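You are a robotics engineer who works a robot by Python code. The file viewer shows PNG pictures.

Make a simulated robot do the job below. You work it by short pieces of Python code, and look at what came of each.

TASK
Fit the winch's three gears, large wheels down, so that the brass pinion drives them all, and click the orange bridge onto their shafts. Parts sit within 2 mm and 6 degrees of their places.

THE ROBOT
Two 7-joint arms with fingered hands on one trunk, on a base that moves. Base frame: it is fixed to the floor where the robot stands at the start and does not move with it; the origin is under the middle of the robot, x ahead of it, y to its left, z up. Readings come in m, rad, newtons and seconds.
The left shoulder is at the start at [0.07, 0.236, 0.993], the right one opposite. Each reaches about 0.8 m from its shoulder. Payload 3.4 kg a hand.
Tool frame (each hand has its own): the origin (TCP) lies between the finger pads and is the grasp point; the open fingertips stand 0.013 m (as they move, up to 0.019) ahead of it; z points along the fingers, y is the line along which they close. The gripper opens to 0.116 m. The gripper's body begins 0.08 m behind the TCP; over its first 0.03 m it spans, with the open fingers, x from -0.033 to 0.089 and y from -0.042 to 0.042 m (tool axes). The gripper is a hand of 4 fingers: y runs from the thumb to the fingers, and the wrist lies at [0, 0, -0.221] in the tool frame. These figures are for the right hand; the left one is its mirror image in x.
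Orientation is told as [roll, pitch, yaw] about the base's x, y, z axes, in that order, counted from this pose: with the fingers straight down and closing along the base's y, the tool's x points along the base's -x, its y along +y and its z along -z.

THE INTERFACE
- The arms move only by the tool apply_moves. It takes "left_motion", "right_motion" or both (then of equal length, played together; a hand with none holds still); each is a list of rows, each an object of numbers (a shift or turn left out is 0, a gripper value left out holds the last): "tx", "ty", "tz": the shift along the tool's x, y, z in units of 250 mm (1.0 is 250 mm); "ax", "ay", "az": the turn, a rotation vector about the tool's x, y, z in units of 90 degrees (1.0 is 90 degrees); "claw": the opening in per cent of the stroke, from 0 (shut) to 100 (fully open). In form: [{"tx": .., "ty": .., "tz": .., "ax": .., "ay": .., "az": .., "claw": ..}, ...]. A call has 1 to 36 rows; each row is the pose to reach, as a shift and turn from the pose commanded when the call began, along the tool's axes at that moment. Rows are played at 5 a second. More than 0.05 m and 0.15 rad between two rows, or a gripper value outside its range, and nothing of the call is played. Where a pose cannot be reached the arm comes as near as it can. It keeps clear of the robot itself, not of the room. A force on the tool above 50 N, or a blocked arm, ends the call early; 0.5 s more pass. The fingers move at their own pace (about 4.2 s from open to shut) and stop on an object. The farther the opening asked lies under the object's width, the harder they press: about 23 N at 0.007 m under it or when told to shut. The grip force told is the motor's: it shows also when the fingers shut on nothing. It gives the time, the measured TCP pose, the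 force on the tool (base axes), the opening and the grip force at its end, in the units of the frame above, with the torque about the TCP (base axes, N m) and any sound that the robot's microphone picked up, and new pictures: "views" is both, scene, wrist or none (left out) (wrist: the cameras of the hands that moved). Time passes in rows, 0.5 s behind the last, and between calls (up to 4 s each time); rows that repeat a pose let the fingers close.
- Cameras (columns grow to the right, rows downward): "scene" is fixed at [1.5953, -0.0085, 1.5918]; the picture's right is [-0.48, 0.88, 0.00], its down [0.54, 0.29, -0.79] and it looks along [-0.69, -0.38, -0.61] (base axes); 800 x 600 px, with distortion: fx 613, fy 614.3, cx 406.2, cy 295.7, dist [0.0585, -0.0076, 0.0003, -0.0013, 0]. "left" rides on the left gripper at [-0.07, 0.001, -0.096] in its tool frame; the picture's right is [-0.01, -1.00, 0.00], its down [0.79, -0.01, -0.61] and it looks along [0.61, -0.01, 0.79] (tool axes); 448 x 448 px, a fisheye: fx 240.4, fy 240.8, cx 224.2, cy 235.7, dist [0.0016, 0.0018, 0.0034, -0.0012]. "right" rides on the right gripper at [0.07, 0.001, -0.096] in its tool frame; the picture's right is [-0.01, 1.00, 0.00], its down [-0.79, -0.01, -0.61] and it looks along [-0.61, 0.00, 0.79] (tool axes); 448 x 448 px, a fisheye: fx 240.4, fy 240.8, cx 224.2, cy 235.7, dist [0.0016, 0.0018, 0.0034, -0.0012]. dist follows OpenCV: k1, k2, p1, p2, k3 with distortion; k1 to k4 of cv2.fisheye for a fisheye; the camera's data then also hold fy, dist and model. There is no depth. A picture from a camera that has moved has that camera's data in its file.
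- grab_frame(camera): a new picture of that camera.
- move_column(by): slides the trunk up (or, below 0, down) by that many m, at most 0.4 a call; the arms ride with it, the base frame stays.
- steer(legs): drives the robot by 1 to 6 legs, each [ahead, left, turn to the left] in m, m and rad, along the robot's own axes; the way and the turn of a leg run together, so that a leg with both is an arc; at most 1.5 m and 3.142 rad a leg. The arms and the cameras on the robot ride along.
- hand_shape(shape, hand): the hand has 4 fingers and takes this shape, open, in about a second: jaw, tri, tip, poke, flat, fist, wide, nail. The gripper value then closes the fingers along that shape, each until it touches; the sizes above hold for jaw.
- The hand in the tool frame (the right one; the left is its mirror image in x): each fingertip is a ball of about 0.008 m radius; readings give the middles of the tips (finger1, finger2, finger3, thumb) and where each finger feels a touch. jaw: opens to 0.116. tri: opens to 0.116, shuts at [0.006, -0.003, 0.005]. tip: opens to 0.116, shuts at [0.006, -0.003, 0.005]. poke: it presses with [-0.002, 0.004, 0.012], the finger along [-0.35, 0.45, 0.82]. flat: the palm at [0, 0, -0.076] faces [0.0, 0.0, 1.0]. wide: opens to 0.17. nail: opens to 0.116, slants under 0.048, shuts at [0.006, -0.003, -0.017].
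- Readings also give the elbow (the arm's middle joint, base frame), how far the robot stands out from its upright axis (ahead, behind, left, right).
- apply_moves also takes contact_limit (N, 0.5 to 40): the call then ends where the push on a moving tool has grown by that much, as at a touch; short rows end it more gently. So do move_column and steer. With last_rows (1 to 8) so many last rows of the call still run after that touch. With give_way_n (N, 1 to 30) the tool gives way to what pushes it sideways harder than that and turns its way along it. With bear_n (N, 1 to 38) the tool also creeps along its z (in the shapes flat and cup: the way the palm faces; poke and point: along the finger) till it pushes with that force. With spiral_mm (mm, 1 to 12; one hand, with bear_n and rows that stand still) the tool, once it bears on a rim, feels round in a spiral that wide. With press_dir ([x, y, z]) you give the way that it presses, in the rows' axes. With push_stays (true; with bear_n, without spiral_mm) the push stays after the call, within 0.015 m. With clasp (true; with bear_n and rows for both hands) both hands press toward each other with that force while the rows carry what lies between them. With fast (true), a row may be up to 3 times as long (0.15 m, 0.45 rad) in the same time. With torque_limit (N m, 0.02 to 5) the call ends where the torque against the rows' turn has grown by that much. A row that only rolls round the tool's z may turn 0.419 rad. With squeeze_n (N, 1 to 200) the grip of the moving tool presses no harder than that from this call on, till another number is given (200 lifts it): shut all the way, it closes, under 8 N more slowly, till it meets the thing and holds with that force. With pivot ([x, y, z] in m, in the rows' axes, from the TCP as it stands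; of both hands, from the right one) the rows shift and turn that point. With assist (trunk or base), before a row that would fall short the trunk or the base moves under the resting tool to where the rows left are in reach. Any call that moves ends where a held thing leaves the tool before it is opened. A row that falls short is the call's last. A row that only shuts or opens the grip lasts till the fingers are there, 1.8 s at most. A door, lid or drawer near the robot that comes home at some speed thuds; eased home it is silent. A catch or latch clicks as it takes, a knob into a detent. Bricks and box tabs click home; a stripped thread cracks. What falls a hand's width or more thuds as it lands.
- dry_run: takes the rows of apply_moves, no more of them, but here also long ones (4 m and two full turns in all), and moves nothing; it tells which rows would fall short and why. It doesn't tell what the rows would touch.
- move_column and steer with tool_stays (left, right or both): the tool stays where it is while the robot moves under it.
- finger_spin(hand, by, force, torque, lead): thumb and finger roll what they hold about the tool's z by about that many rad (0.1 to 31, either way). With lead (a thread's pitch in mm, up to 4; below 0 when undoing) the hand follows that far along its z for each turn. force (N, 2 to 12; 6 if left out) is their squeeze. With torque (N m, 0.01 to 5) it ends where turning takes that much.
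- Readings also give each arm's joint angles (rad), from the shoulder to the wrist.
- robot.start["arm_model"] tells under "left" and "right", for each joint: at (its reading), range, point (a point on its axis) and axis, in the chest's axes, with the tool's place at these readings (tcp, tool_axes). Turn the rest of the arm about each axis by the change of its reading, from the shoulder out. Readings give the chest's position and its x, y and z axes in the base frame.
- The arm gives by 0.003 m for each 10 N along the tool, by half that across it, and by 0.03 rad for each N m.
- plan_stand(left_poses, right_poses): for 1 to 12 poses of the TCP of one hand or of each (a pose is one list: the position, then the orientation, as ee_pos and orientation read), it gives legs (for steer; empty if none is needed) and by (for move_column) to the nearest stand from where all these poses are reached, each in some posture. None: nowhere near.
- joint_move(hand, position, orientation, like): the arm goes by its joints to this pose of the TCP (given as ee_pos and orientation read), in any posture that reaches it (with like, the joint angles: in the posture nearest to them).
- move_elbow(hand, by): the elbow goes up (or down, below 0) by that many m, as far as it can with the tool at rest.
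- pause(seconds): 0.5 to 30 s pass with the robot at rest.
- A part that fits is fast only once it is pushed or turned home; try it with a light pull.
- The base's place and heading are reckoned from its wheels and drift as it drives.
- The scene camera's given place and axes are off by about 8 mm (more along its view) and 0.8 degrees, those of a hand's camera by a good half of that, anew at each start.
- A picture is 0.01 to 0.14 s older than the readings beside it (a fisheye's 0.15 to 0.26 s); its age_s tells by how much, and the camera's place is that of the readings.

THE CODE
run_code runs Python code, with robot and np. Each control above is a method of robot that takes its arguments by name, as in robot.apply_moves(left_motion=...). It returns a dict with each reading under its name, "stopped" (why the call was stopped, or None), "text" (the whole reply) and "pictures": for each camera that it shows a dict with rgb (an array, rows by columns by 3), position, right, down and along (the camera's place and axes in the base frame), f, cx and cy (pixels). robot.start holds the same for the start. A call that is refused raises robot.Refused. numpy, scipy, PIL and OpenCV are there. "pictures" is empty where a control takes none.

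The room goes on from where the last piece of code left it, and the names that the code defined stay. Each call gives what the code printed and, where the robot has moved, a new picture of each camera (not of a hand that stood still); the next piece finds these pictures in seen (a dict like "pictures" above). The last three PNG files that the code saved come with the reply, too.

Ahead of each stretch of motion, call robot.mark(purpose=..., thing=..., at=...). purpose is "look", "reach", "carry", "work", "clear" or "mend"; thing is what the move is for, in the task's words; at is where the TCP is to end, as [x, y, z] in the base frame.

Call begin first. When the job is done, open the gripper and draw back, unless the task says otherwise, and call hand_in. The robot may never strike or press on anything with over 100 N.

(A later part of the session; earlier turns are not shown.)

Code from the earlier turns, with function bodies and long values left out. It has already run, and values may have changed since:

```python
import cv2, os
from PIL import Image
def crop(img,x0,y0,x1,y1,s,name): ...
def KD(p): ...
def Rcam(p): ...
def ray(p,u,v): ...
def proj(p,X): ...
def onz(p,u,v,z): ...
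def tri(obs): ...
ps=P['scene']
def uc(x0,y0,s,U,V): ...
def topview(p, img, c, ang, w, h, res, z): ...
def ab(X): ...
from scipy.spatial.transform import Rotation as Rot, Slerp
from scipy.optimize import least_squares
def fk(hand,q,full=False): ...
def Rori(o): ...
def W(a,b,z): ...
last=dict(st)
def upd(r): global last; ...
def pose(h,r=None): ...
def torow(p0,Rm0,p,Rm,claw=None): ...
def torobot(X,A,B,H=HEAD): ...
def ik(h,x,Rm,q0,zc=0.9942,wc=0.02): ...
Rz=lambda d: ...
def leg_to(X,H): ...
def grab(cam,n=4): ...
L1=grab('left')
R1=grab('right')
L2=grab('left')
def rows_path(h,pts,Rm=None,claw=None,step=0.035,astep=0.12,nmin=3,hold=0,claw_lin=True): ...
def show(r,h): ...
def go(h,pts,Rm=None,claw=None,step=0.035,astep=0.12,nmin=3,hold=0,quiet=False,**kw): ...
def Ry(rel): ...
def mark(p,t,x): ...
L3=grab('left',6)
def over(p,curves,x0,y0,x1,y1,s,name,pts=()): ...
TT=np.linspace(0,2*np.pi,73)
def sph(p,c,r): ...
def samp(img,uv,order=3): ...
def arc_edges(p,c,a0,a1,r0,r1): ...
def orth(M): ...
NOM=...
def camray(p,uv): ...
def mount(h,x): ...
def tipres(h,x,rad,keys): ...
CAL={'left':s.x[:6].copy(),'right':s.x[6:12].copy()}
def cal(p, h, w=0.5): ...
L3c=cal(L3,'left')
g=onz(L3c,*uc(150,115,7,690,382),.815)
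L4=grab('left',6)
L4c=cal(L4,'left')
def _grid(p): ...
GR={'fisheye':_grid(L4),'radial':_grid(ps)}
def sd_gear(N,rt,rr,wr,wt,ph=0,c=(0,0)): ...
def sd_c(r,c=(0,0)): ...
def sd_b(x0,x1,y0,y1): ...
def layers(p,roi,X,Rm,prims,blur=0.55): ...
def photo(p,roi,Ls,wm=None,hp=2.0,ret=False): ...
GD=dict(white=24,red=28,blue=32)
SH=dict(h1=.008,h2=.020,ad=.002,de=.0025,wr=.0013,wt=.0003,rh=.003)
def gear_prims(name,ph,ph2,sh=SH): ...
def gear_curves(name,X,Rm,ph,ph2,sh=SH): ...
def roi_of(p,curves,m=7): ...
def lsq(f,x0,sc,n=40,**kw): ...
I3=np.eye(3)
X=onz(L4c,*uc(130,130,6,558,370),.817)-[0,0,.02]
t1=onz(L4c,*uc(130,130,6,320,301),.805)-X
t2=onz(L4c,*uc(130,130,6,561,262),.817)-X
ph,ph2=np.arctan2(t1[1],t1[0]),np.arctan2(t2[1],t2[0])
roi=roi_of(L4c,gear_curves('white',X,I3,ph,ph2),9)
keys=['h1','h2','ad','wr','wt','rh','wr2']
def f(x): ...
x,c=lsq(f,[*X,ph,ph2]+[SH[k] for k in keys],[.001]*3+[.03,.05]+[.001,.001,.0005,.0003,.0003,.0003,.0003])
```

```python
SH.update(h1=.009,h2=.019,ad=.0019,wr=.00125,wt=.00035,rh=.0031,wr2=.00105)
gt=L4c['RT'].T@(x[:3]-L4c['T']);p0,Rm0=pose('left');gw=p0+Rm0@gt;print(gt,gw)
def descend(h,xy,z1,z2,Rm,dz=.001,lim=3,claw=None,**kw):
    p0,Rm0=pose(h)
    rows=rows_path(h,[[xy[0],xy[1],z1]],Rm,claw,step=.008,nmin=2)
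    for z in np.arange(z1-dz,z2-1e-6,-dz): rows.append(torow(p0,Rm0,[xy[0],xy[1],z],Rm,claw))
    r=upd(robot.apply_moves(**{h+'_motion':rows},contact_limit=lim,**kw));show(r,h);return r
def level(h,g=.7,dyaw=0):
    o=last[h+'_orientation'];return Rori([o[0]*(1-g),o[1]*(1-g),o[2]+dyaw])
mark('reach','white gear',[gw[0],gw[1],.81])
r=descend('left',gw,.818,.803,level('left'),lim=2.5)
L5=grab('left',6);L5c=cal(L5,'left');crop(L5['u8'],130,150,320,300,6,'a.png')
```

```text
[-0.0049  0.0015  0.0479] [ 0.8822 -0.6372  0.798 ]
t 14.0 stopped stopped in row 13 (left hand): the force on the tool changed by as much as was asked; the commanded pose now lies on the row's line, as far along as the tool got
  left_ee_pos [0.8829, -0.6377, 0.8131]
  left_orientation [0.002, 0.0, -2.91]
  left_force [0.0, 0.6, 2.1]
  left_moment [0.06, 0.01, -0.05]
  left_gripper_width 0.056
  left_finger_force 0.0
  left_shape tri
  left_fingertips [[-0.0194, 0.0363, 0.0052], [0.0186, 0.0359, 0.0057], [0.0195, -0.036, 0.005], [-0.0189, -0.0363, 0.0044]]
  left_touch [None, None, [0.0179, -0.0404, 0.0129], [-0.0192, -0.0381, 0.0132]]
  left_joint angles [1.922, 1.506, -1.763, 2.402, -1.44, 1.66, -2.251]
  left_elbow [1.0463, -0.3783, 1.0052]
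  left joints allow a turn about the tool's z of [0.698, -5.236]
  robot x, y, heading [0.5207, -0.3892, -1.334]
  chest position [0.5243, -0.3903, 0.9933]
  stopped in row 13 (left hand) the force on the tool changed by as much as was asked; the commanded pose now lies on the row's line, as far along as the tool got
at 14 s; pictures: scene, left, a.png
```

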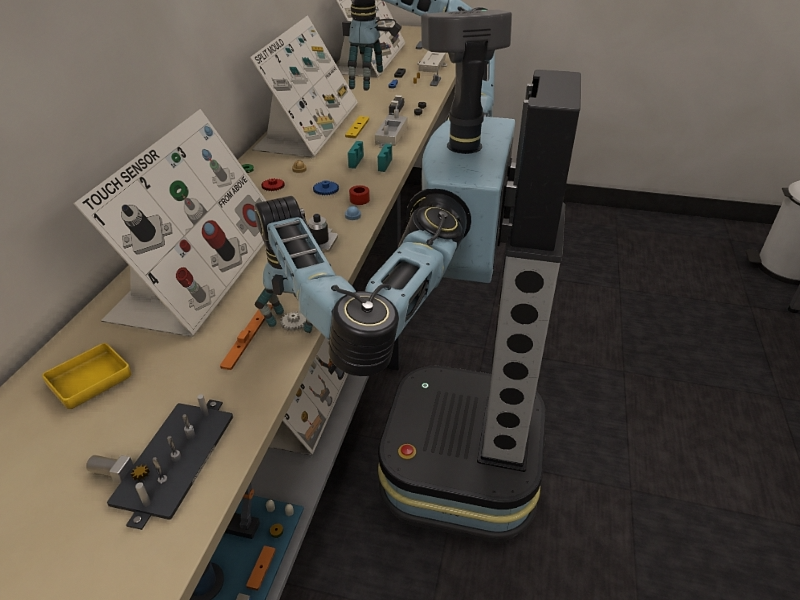

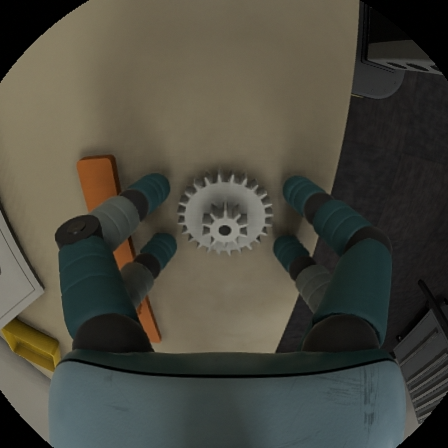

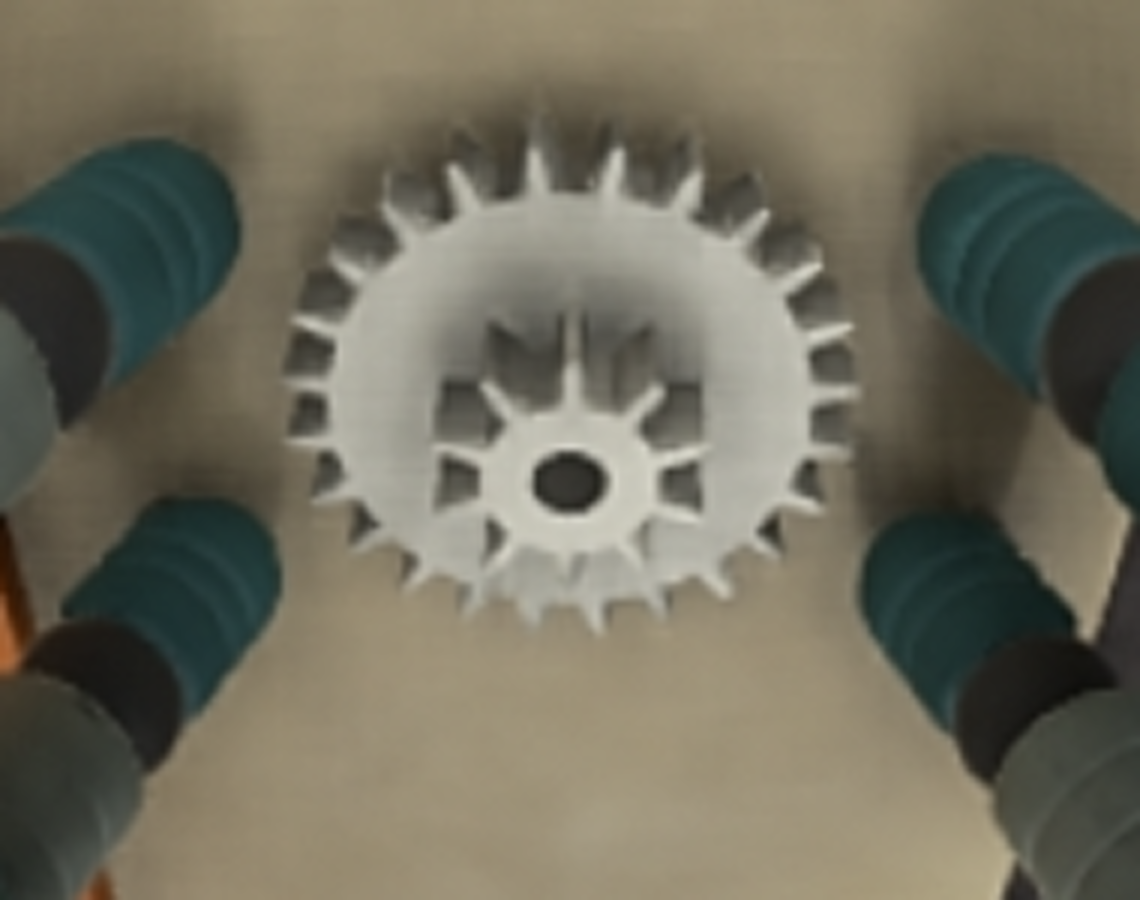

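```python
def finger_mask(p,grow=2):
    I=p['img'];R_,G_,B_=I[...,0],I[...,1],I[...,2]
    m=((G_>R_*1.35+2)&(B_>R_*1.3)&(B_<G_*1.25)).astype(np.uint8)
    m=cv2.morphologyEx(m,cv2.MORPH_OPEN,np.ones((3,3)));m=cv2.dilate(m,cv2.getStructuringElement(cv2.MORPH_ELLIPSE,(2*grow+1,2*grow+1)))
    return 1-m
def fit_gear(p,name,X,ph=None,ph2=None,tilt=False,name_png='a.png',wm=None,Rg=None):
    Rg=I3 if Rg is None else Rg
    wm=finger_mask(p) if wm is None else wm
    roi=roi_of(p,gear_curves(name,X,Rg,0,0),9);N=GD[name]
    cost=lambda a,b:np.sum(photo(p,roi,layers(p,roi,X,Rg,gear_prims(name,a,b)),wm)**2)
    if ph is None: ph=min(np.arange(8)*2*np.pi/N/8,key=lambda a:cost(a,0))
    if ph2 is None: ph2=min(np.arange(8)*2*np.pi/10/8,key=lambda b:cost(ph,b)) if name!='blue' else 0
    RR=lambda x:Rot.from_rotvec([x[5],x[6],0]).as_matrix()@Rg if tilt else Rg
    f=lambda x:np.r_[photo(p,roi,layers(p,roi,x[:3],RR(x),gear_prims(name,x[3],x[4])),wm),(x[4]-ph2)]
    x,c=lsq(f,[*X,ph,ph2]+[0,0]*tilt,[.001]*3+[.03,.05]+[.02,.02]*tilt)
    G=dict(X=x[:3],R=RR(x),ph=x[3],ph2=x[4],name=name)
    top=G['X']+G['R']@[0,0,SH['h1']]
    G['Xt']=p['RT'].T@(G['X']-p['T']);G['Rt']=p['RT'].T@G['R']
    print(name,'X',x[:3],'ph %.1f ph2 %.1f'%(np.degrees(x[3])%(360/N),np.degrees(x[4])%36),'tilt',np.degrees(x[5:]),'cost %.0f'%c,'| in tool mm',G['Xt']*1000,'axis',G['Rt'][:,2])
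    if name_png: over(p,gear_curves(name,G['X'],G['R'],x[3],x[4]),*roi,max(4,int(1000/(roi[2]-roi[0]))),name_png)
    return G
X=onz(L5c,*uc(130,150,6,570,481),.818)-[0,0,.019]
G=fit_gear(L5c,'white',X);G5=fit_gear(L5c,'white',G['X'],G['ph'],G['ph2'],tilt=True)
```

```text
white X [ 0.8826 -0.6382  0.7974] ph 5.8 ph2 13.3 tilt [] cost 223095 | in tool mm [-0.6126  0.3195 14.47  ] axis [-0.0008  0.0026 -1.    ]
white X [ 0.8828 -0.6381  0.7973] ph 5.8 ph2 13.4 tilt [ 0.2731 -0.6241] cost 216794 | in tool mm [-0.3792  0.2868 14.5627] axis [-0.0124  0.0048 -0.9999]
at 14 s; pictures: a.png
```

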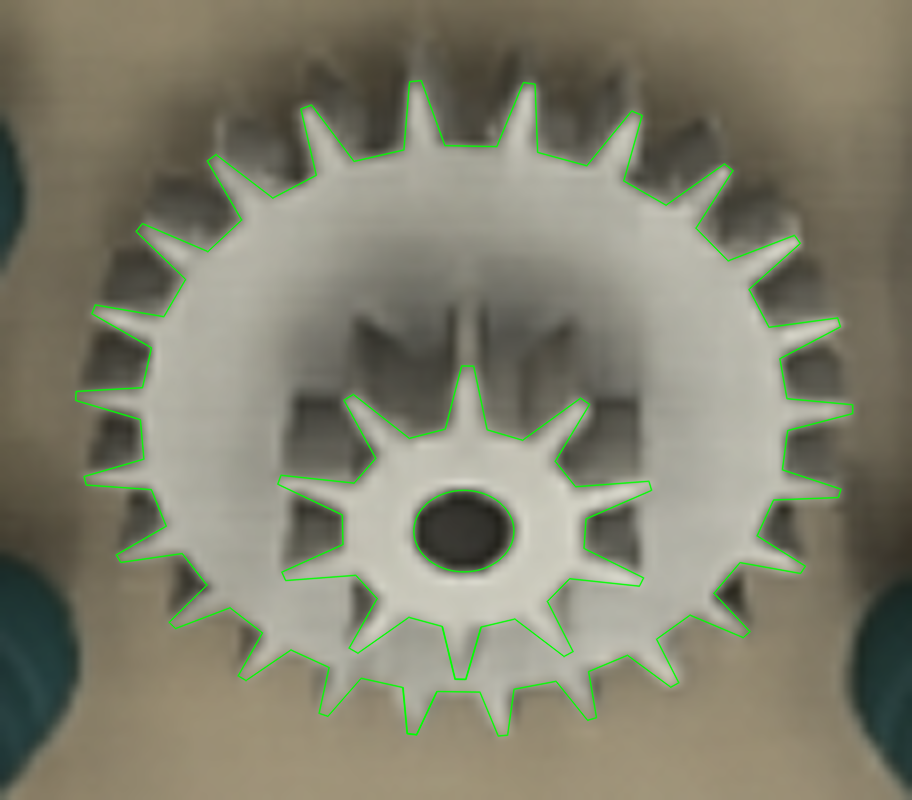

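```python
SH.update(h1=.008,h2=.018)
r=upd(robot.apply_moves(left_motion=[dict(claw=22)],squeeze_n=12));show(r,'left')
L6=grab('left',6);L6c=cal(L6,'left');crop(L6['u8'],130,150,320,300,6,'b.png')
G6=fit_gear(L6c,'white',G['X']+[0,0,.001],tilt=True)
```

```text
t 15.2 stopped None
  left_ee_pos [0.8819, -0.6377, 0.8172]
  left_orientation [0.001, -0.002, -2.912]
  left_force [1.3, 0.7, 12.2]
  left_mean force [0.44, 0.41, 4.85]
  left_moment [0.07, 0.12, -0.03]
  left_gripper_width 0.0298
  left_finger_force 9.6
  left_shape tri
  left_fingertips [[-0.0192, 0.0174, 0.0016], [0.0182, 0.0169, 0.0024], [0.0186, -0.018, 0.0024], [-0.0192, -0.0184, 0.0019]]
  left_touch [[-0.0168, 0.0184, 0.0104], [0.018, 0.0179, 0.0104], [0.0183, -0.0192, 0.0111], [-0.0169, -0.0186, 0.0105]]
  left_joint angles [1.929, 1.504, -1.756, 2.396, -1.429, 1.665, -2.251]
  left_elbow [1.047, -0.3816, 1.0058]
  left joints allow a turn about the tool's z of [0.698, -5.236]
  robot x, y, heading [0.5208, -0.3892, -1.334]
  chest position [0.5255, -0.3894, 0.9929]
white X [ 0.8826 -0.6375  0.8001] ph 12.8 ph2 20.4 tilt [ 0.2793 -0.2913] cost 152421 | in tool mm [ 0.0014  0.0464 16.4799] axis [-0.0082  0.0055 -1.    ]
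at 15 s; pictures: scene, left, b.png, a.png
```

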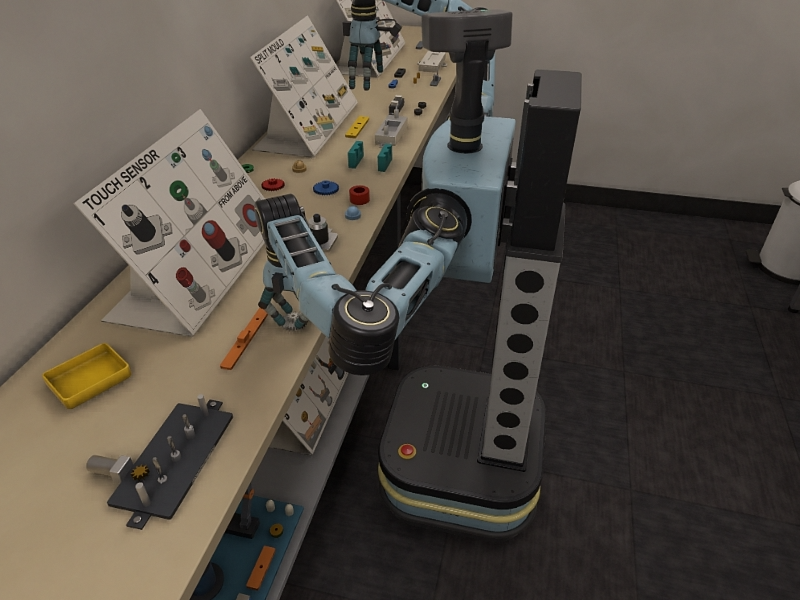

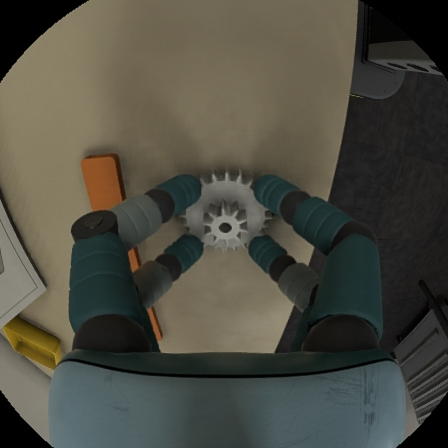

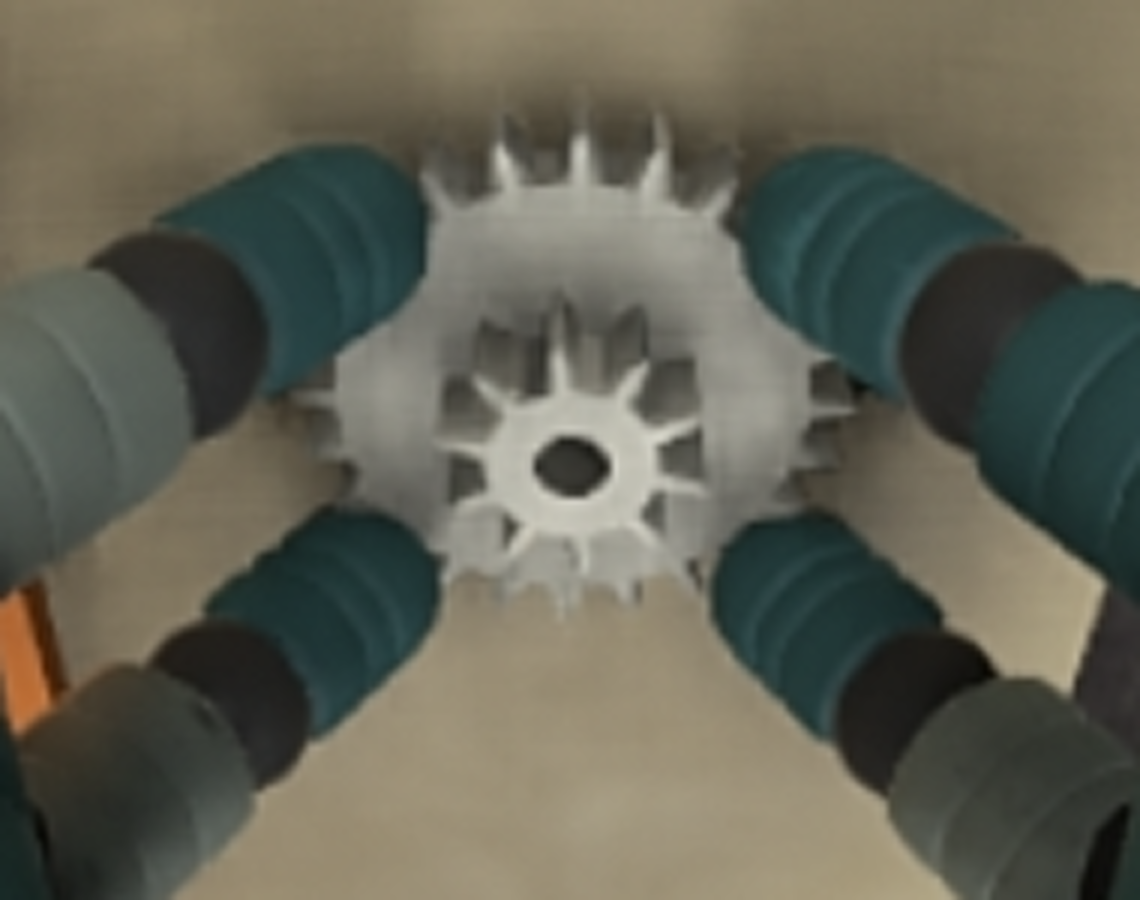

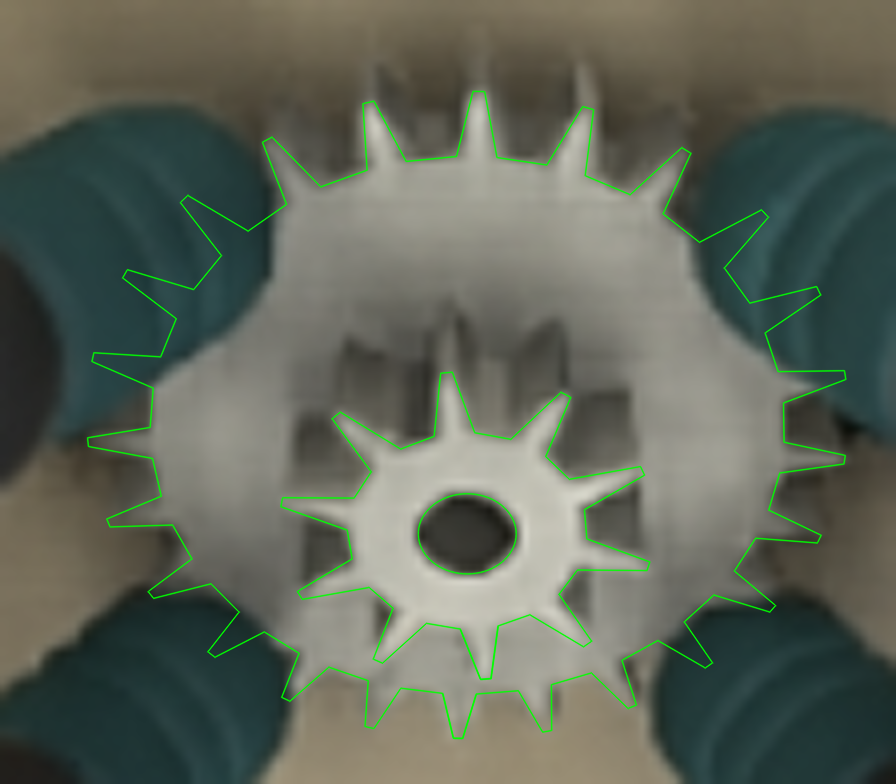

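```python
pc,Rc=L5['tcp']-[0,0,.0006],L5['R']      # commanded pose
gw=L6['tcp']+L6['R']@G6['Xt'];gw[:2]=(gw[:2]+(L5['tcp']+L5['R']@G6['Xt'])[:2])/2
Rm=Rori([0,0,np.radians(110.4-270)])
tg=gw+Rm@[.019,0,0];tg[2]=.826
mark('mend','white gear',[tg[0],tg[1],.821])
rows=[torow(pc,Rc,[pc[0],pc[1],.822],Rc,29),torow(pc,Rc,[pc[0],pc[1],.827],Rc,29)]
rv=Rot.from_matrix(Rc.T@Rm).as_rotvec()
for u in (.25,.6,.9,1): rows.append(torow(pc,Rc,[*(pc[:2]+(tg-pc)[:2]*u),.827-.002*u],Rc@Rot.from_rotvec(rv*u).as_matrix(),29))
r=upd(robot.apply_moves(left_motion=rows));show(r,'left')
L7=grab('left',6);L7c=cal(L7,'left');crop(L7['u8'],130,130,320,280,6,'b.png')
G7=fit_gear(L7c,'white',G6['X'],tilt=False)
```

```text
t 17.1 stopped None
  left_ee_pos [0.9008, -0.6308, 0.8257]
  left_orientation [-0.002, -0.003, -2.786]
  left_force [-0.6, 0.4, 0.1]
  left_moment [-0.02, 0.0, 0.05]
  left_gripper_width 0.033
  left_finger_force 0.1
  left_shape tri
  left_fingertips [[-0.0189, 0.0254, 0.0046], [0.0179, 0.0253, 0.0051], [0.0185, -0.0251, 0.0055], [-0.0184, -0.0251, 0.0049]]
  left_joint angles [1.934, 1.567, -1.724, 2.384, -1.414, 1.71, -2.199]
  left_elbow [1.0441, -0.3665, 1.0001]
  left joints allow a turn about the tool's z of [0.698, -5.061]
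  robot x, y, heading [0.5207, -0.3892, -1.334]
  chest position [0.526, -0.3896, 0.993]
white X [ 0.8843 -0.6364  0.7988] ph 3.3 ph2 20.2 tilt [] cost 290736 | in tool mm [-18.3695  -0.2965  26.3821] axis [-0.0045 -0.0015 -1.    ]
at 17 s; pictures: scene, left, b.png, a.png
```

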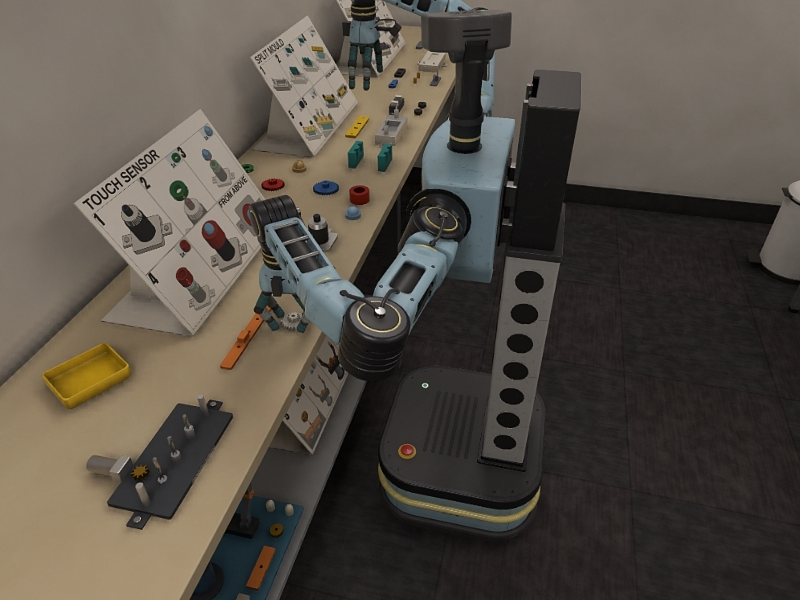

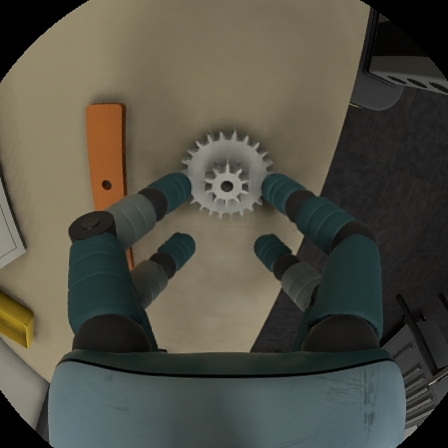

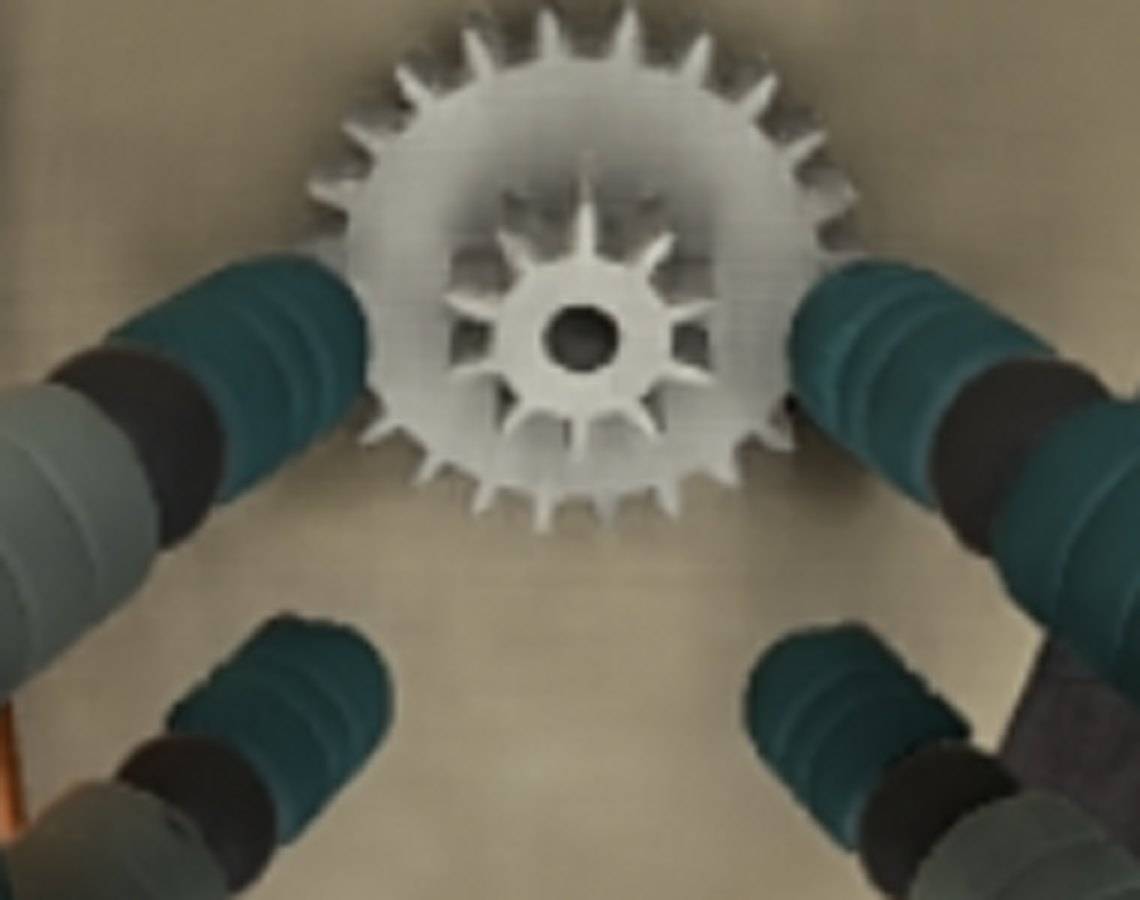

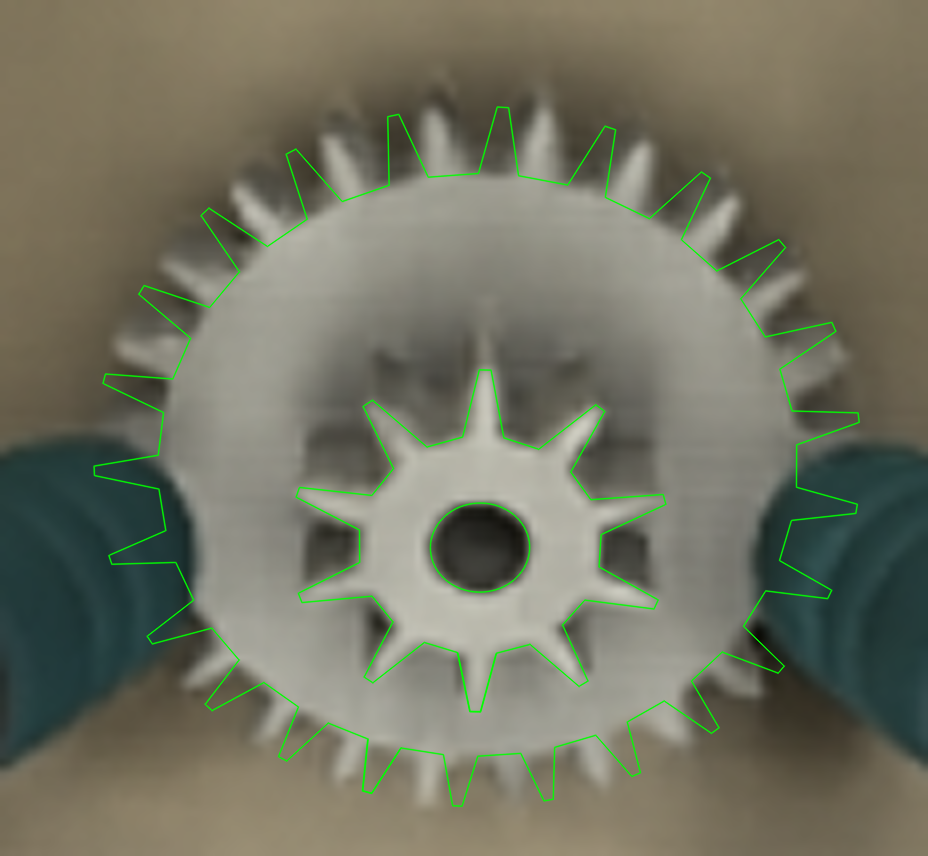

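```python
_fg=fit_gear
def fit_gear2(p,name,X,tilt=False,**kw):
    G=_fg(p,name,X,name_png=None,**{k:v for k,v in kw.items() if k!='name_png'});return _fg(p,name,G['X'],tilt=tilt,**kw)
G7=fit_gear(L7c,'white',G7['X'])
p0,Rm0=pose('left');d=Rm0@[G7['Xt'][0]+.019,G7['Xt'][1],0];print(d)
rows=[torow(p0,Rm0,p0+d*min(1,i/2)-[0,0,.0008*i],Rm0,25) for i in range(1,13)]
r=upd(robot.apply_moves(left_motion=rows,contact_limit=1.5));show(r,'left')
L8=grab('left',6);L8c=cal(L8,'left');crop(L8['u8'],130,130,320,280,6,'b.png')
G8=fit_gear(L8c,'white',G7['X'],G7['ph'],G7['ph2'],tilt=True)
```

```text
white X [ 0.884  -0.6365  0.7993] ph 12.8 ph2 20.2 tilt [] cost 162720 | in tool mm [-18.6156  -0.3312  25.8298] axis [-0.0045 -0.0015 -1.    ]
[ 0.0002  0.0004 -0.    ]
t 19.2 stopped stopped in row 8 (left hand): the force on the tool changed by as much as was asked; the commanded pose now lies on the row's line, as far along as the tool got
  left_ee_pos [0.8998, -0.6314, 0.8208]
  left_orientation [-0.003, -0.003, -2.786]
  left_force [0.5, -0.5, 1.1]
  left_moment [0.01, 0.01, 0.01]
  left_gripper_width 0.0304
  left_finger_force 0.1
  left_shape tri
  left_fingertips [[-0.0192, 0.0229, 0.0041], [0.0191, 0.0223, 0.0036], [0.0189, -0.0225, 0.0041], [-0.0173, -0.0215, 0.0039]]
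  left_touch [None, None, None, [-0.0214, -0.024, 0.0139]]
  left_joint angles [1.923, 1.569, -1.728, 2.384, -1.424, 1.7, -2.201]
  left_elbow [1.0446, -0.3615, 0.9997]
  left joints allow a turn about the tool's z of [0.698, -5.061]
  robot x, y, heading [0.5207, -0.3892, -1.334]
  chest position [0.5259, -0.3897, 0.993]
  stopped in row 8 (left hand) the force on the tool changed by as much as was asked; the commanded pose now lies on the row's line, as far along as the tool got
white X [ 0.8822 -0.6363  0.7991] ph 12.4 ph2 19.9 tilt [ 0.4767 -0.5017] cost 170284 | in tool mm [-18.7731  -1.0657  21.9616] axis [-0.0151  0.0023 -0.9999]
at 19 s; pictures: scene, left, b.png, a.png
```

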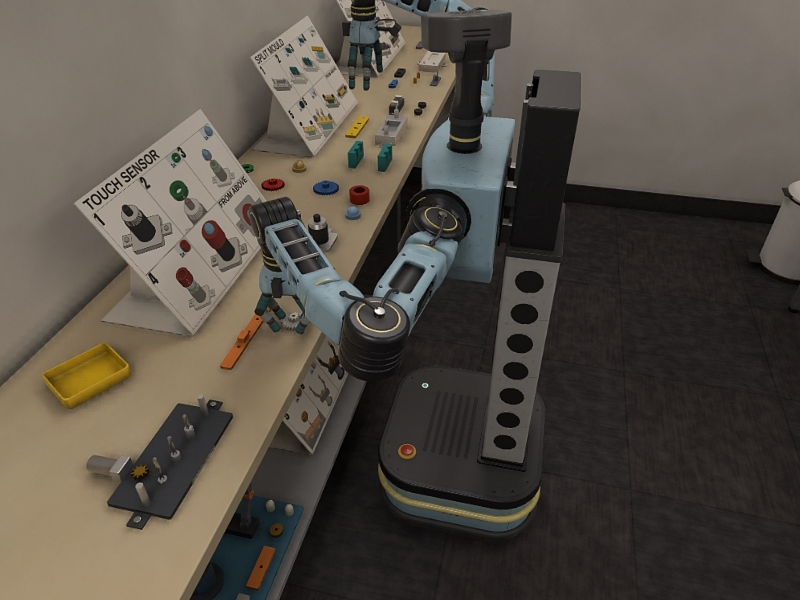

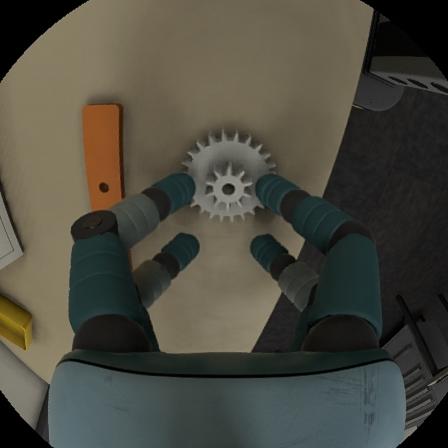

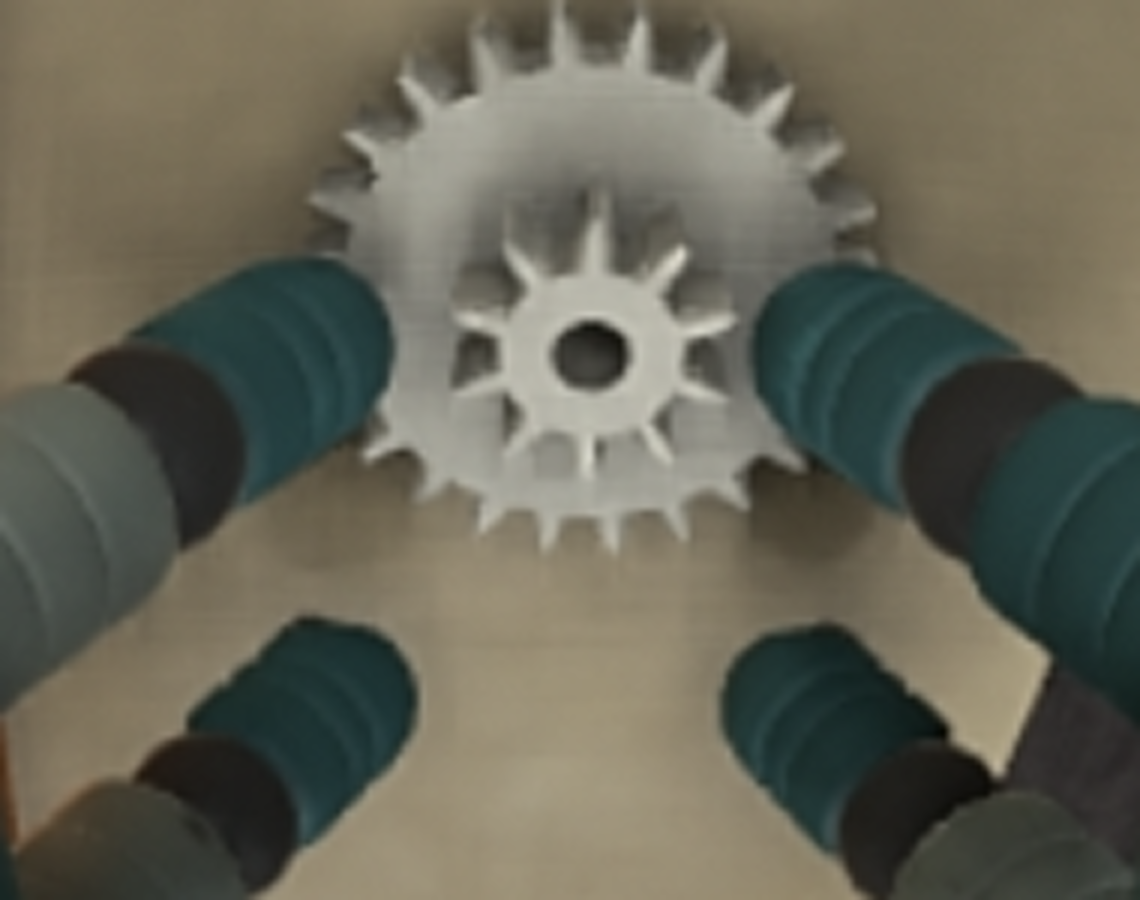

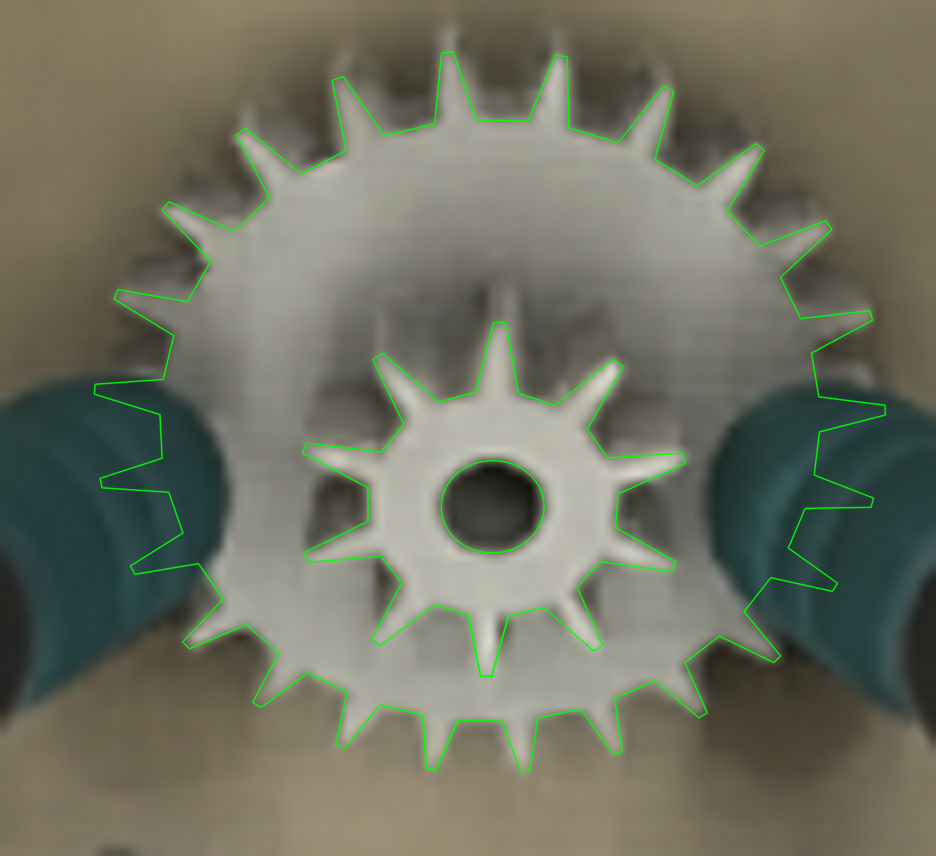

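```python
r=upd(robot.apply_moves(left_motion=[dict(claw=12)]*2,squeeze_n=8));show(r,'left')
L9=grab('left',6);L9c=cal(L9,'left');crop(L9['u8'],130,130,320,280,6,'b.png')
G9=fit_gear(L9c,'white',G8['X'],G8['ph'],G8['ph2'],tilt=True)
```

```text
t 20.5 stopped None
  left_ee_pos [0.9, -0.63, 0.8213]
  left_orientation [-0.002, -0.003, -2.786]
  left_force [0.4, 0.4, 0.5]
  left_mean force [0.02, -0.18, 0.93]
  left_moment [-0.01, -0.04, 0.01]
  left_gripper_width 0.0172
  left_finger_force 8.1
  left_shape tri
  left_fingertips [[-0.0194, 0.0172, 0.0044], [0.0188, 0.0075, 0.0009], [0.0185, -0.0071, 0.0009], [-0.0191, -0.0164, 0.004]]
  left_touch [[-0.0172, 0.0121, 0.0052], None, None, [-0.0181, -0.0109, 0.0042]]
  left_joint angles [1.923, 1.573, -1.728, 2.386, -1.426, 1.702, -2.203]
  left_elbow [1.0432, -0.3647, 0.9997]
  left joints allow a turn about the tool's z of [0.698, -5.061]
  robot x, y, heading [0.5207, -0.3892, -1.334]
  chest position [0.5259, -0.3896, 0.993]
white X [ 0.8826 -0.6359  0.7992] ph 13.0 ph2 20.4 tilt [ 0.6796 -0.0335] cost 166840 | in tool mm [-18.8961   0.1496  21.7623] axis [-0.0082  0.0094 -0.9999]
at 21 s; pictures: scene, left, b.png, a.png
```

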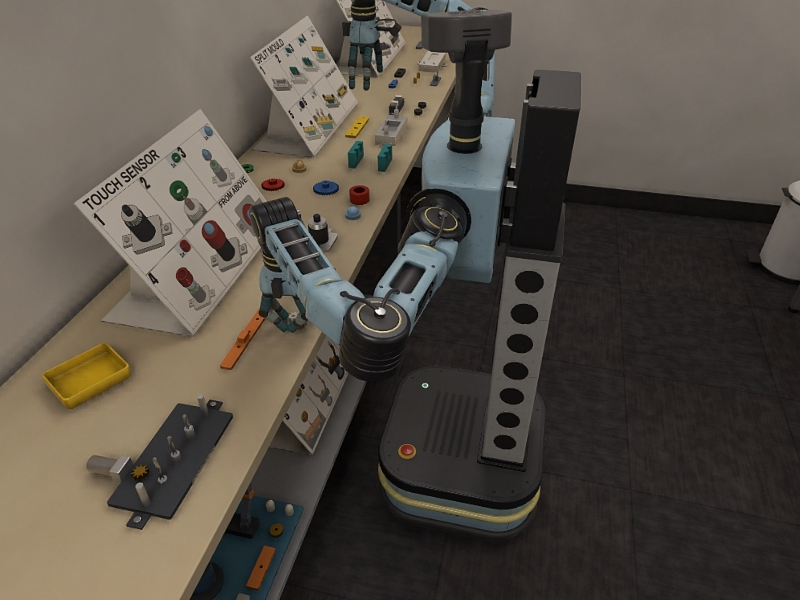

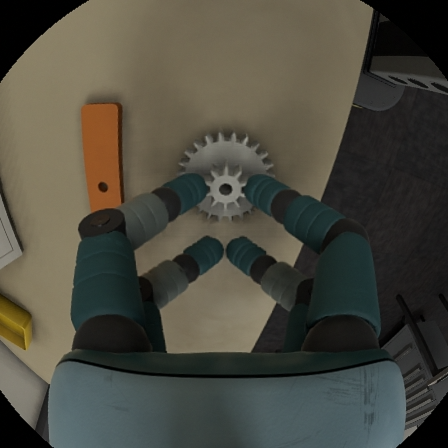

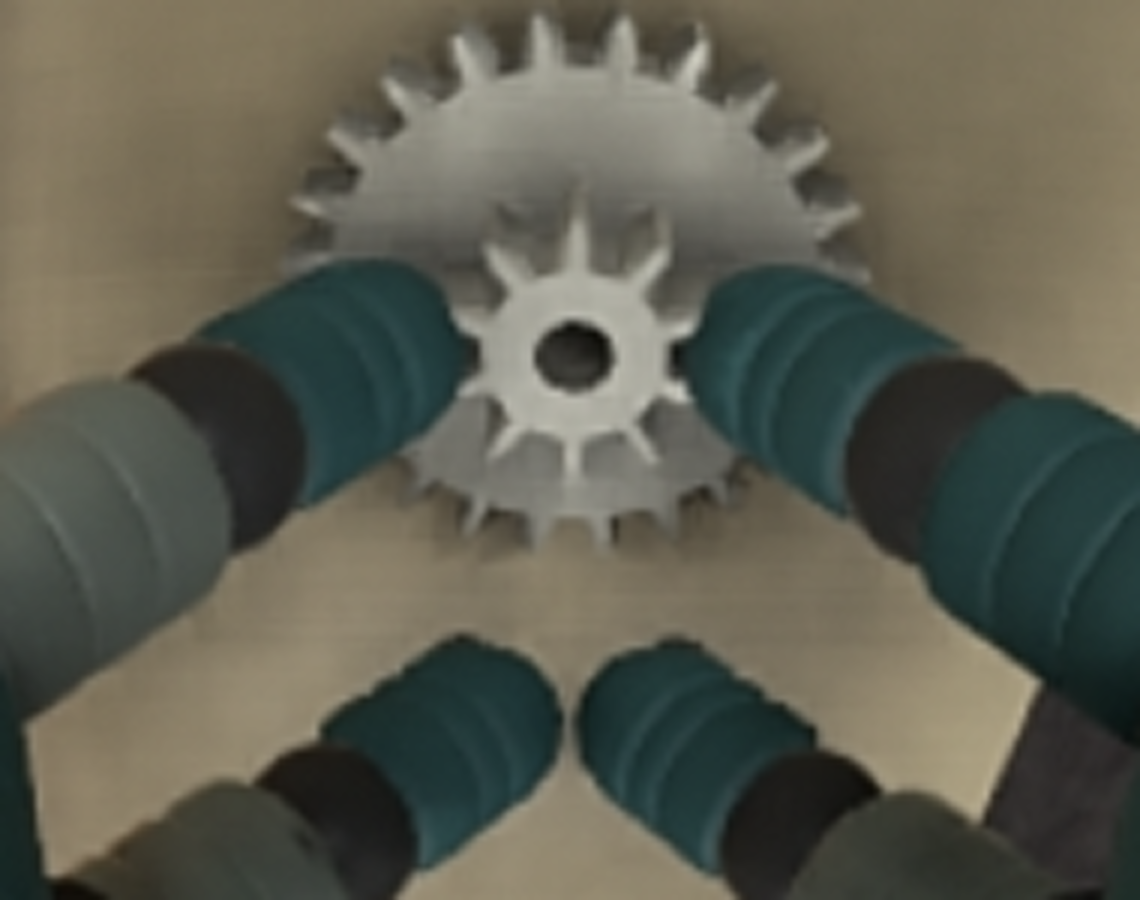

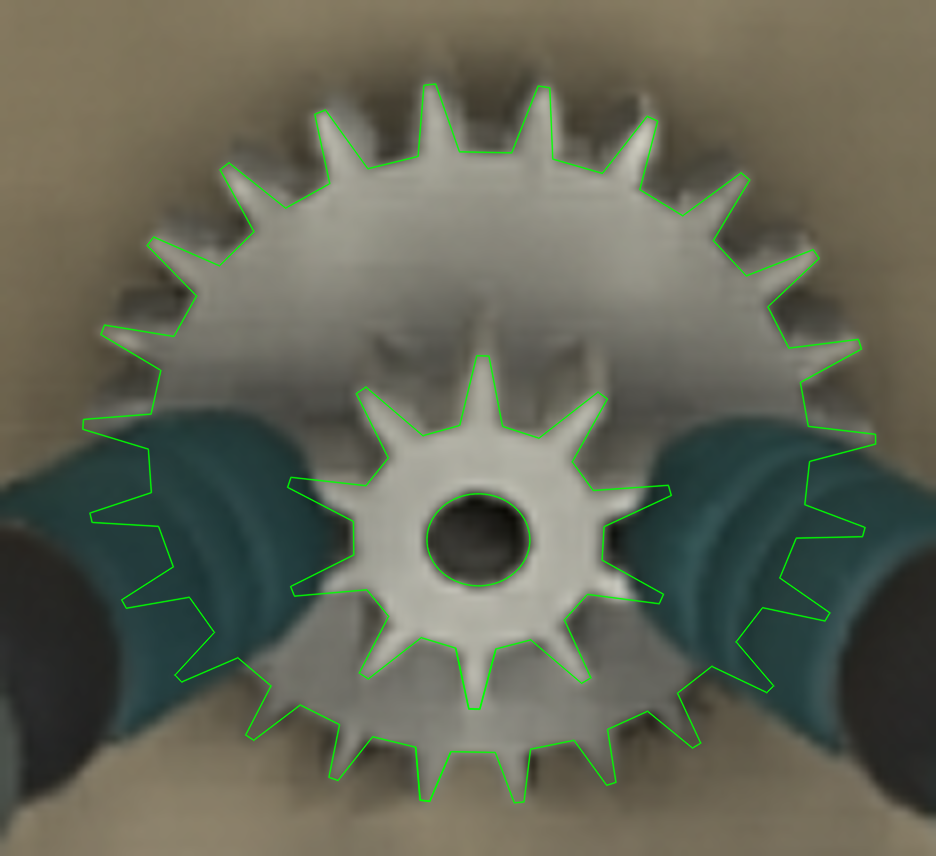

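```python
p0,Rm0=pose('left');tg=p0+[0,0,.10]
mark('carry','white gear',tg)
r=go('left',[tg],step=.015)
L10=grab('left',6);L10c=cal(L10,'left');crop(L10['u8'],130,110,320,280,6,'b.png')
def held(p,G,**kw):
    return fit_gear(p,G['name'],p['T']+p['RT']@G['Xt'],G['ph'],G['ph2'],tilt=True,Rg=p['RT']@G['Rt'],**kw)
G10=held(L10c,G9)
```

```text
t 23.2 stopped None
  left_ee_pos [0.8999, -0.6313, 0.9201]
  left_orientation [-0.002, -0.003, -2.786]
  left_force [0.1, -1.0, 0.0]
  left_moment [-0.01, 0.0, -0.02]
  left_gripper_width 0.0172
  left_finger_force 7.6
  left_shape tri
  left_fingertips [[-0.0194, 0.0172, 0.0044], [0.0188, 0.0075, 0.0009], [0.0185, -0.0071, 0.0009], [-0.0191, -0.0164, 0.004]]
  left_touch [[-0.0181, 0.0104, 0.006], None, None, [-0.0193, -0.0105, 0.0048]]
  left_joint angles [2.056, 1.457, -1.518, 2.25, -1.169, 1.941, -2.155]
  left_elbow [1.0465, -0.3884, 1.0243]
  left joints allow a turn about the tool's z of [0.873, -5.061]
  robot x, y, heading [0.5207, -0.3892, -1.334]
  chest position [0.526, -0.3898, 0.993]
white X [ 0.8832 -0.6374  0.898 ] ph 12.8 ph2 20.4 tilt [-1.0405 -0.219 ] cost 227200 | in tool mm [-18.8935   0.3921  22.3537] axis [-0.0054 -0.009  -0.9999]
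at 23 s; pictures: scene, left, b.png, a.png
```

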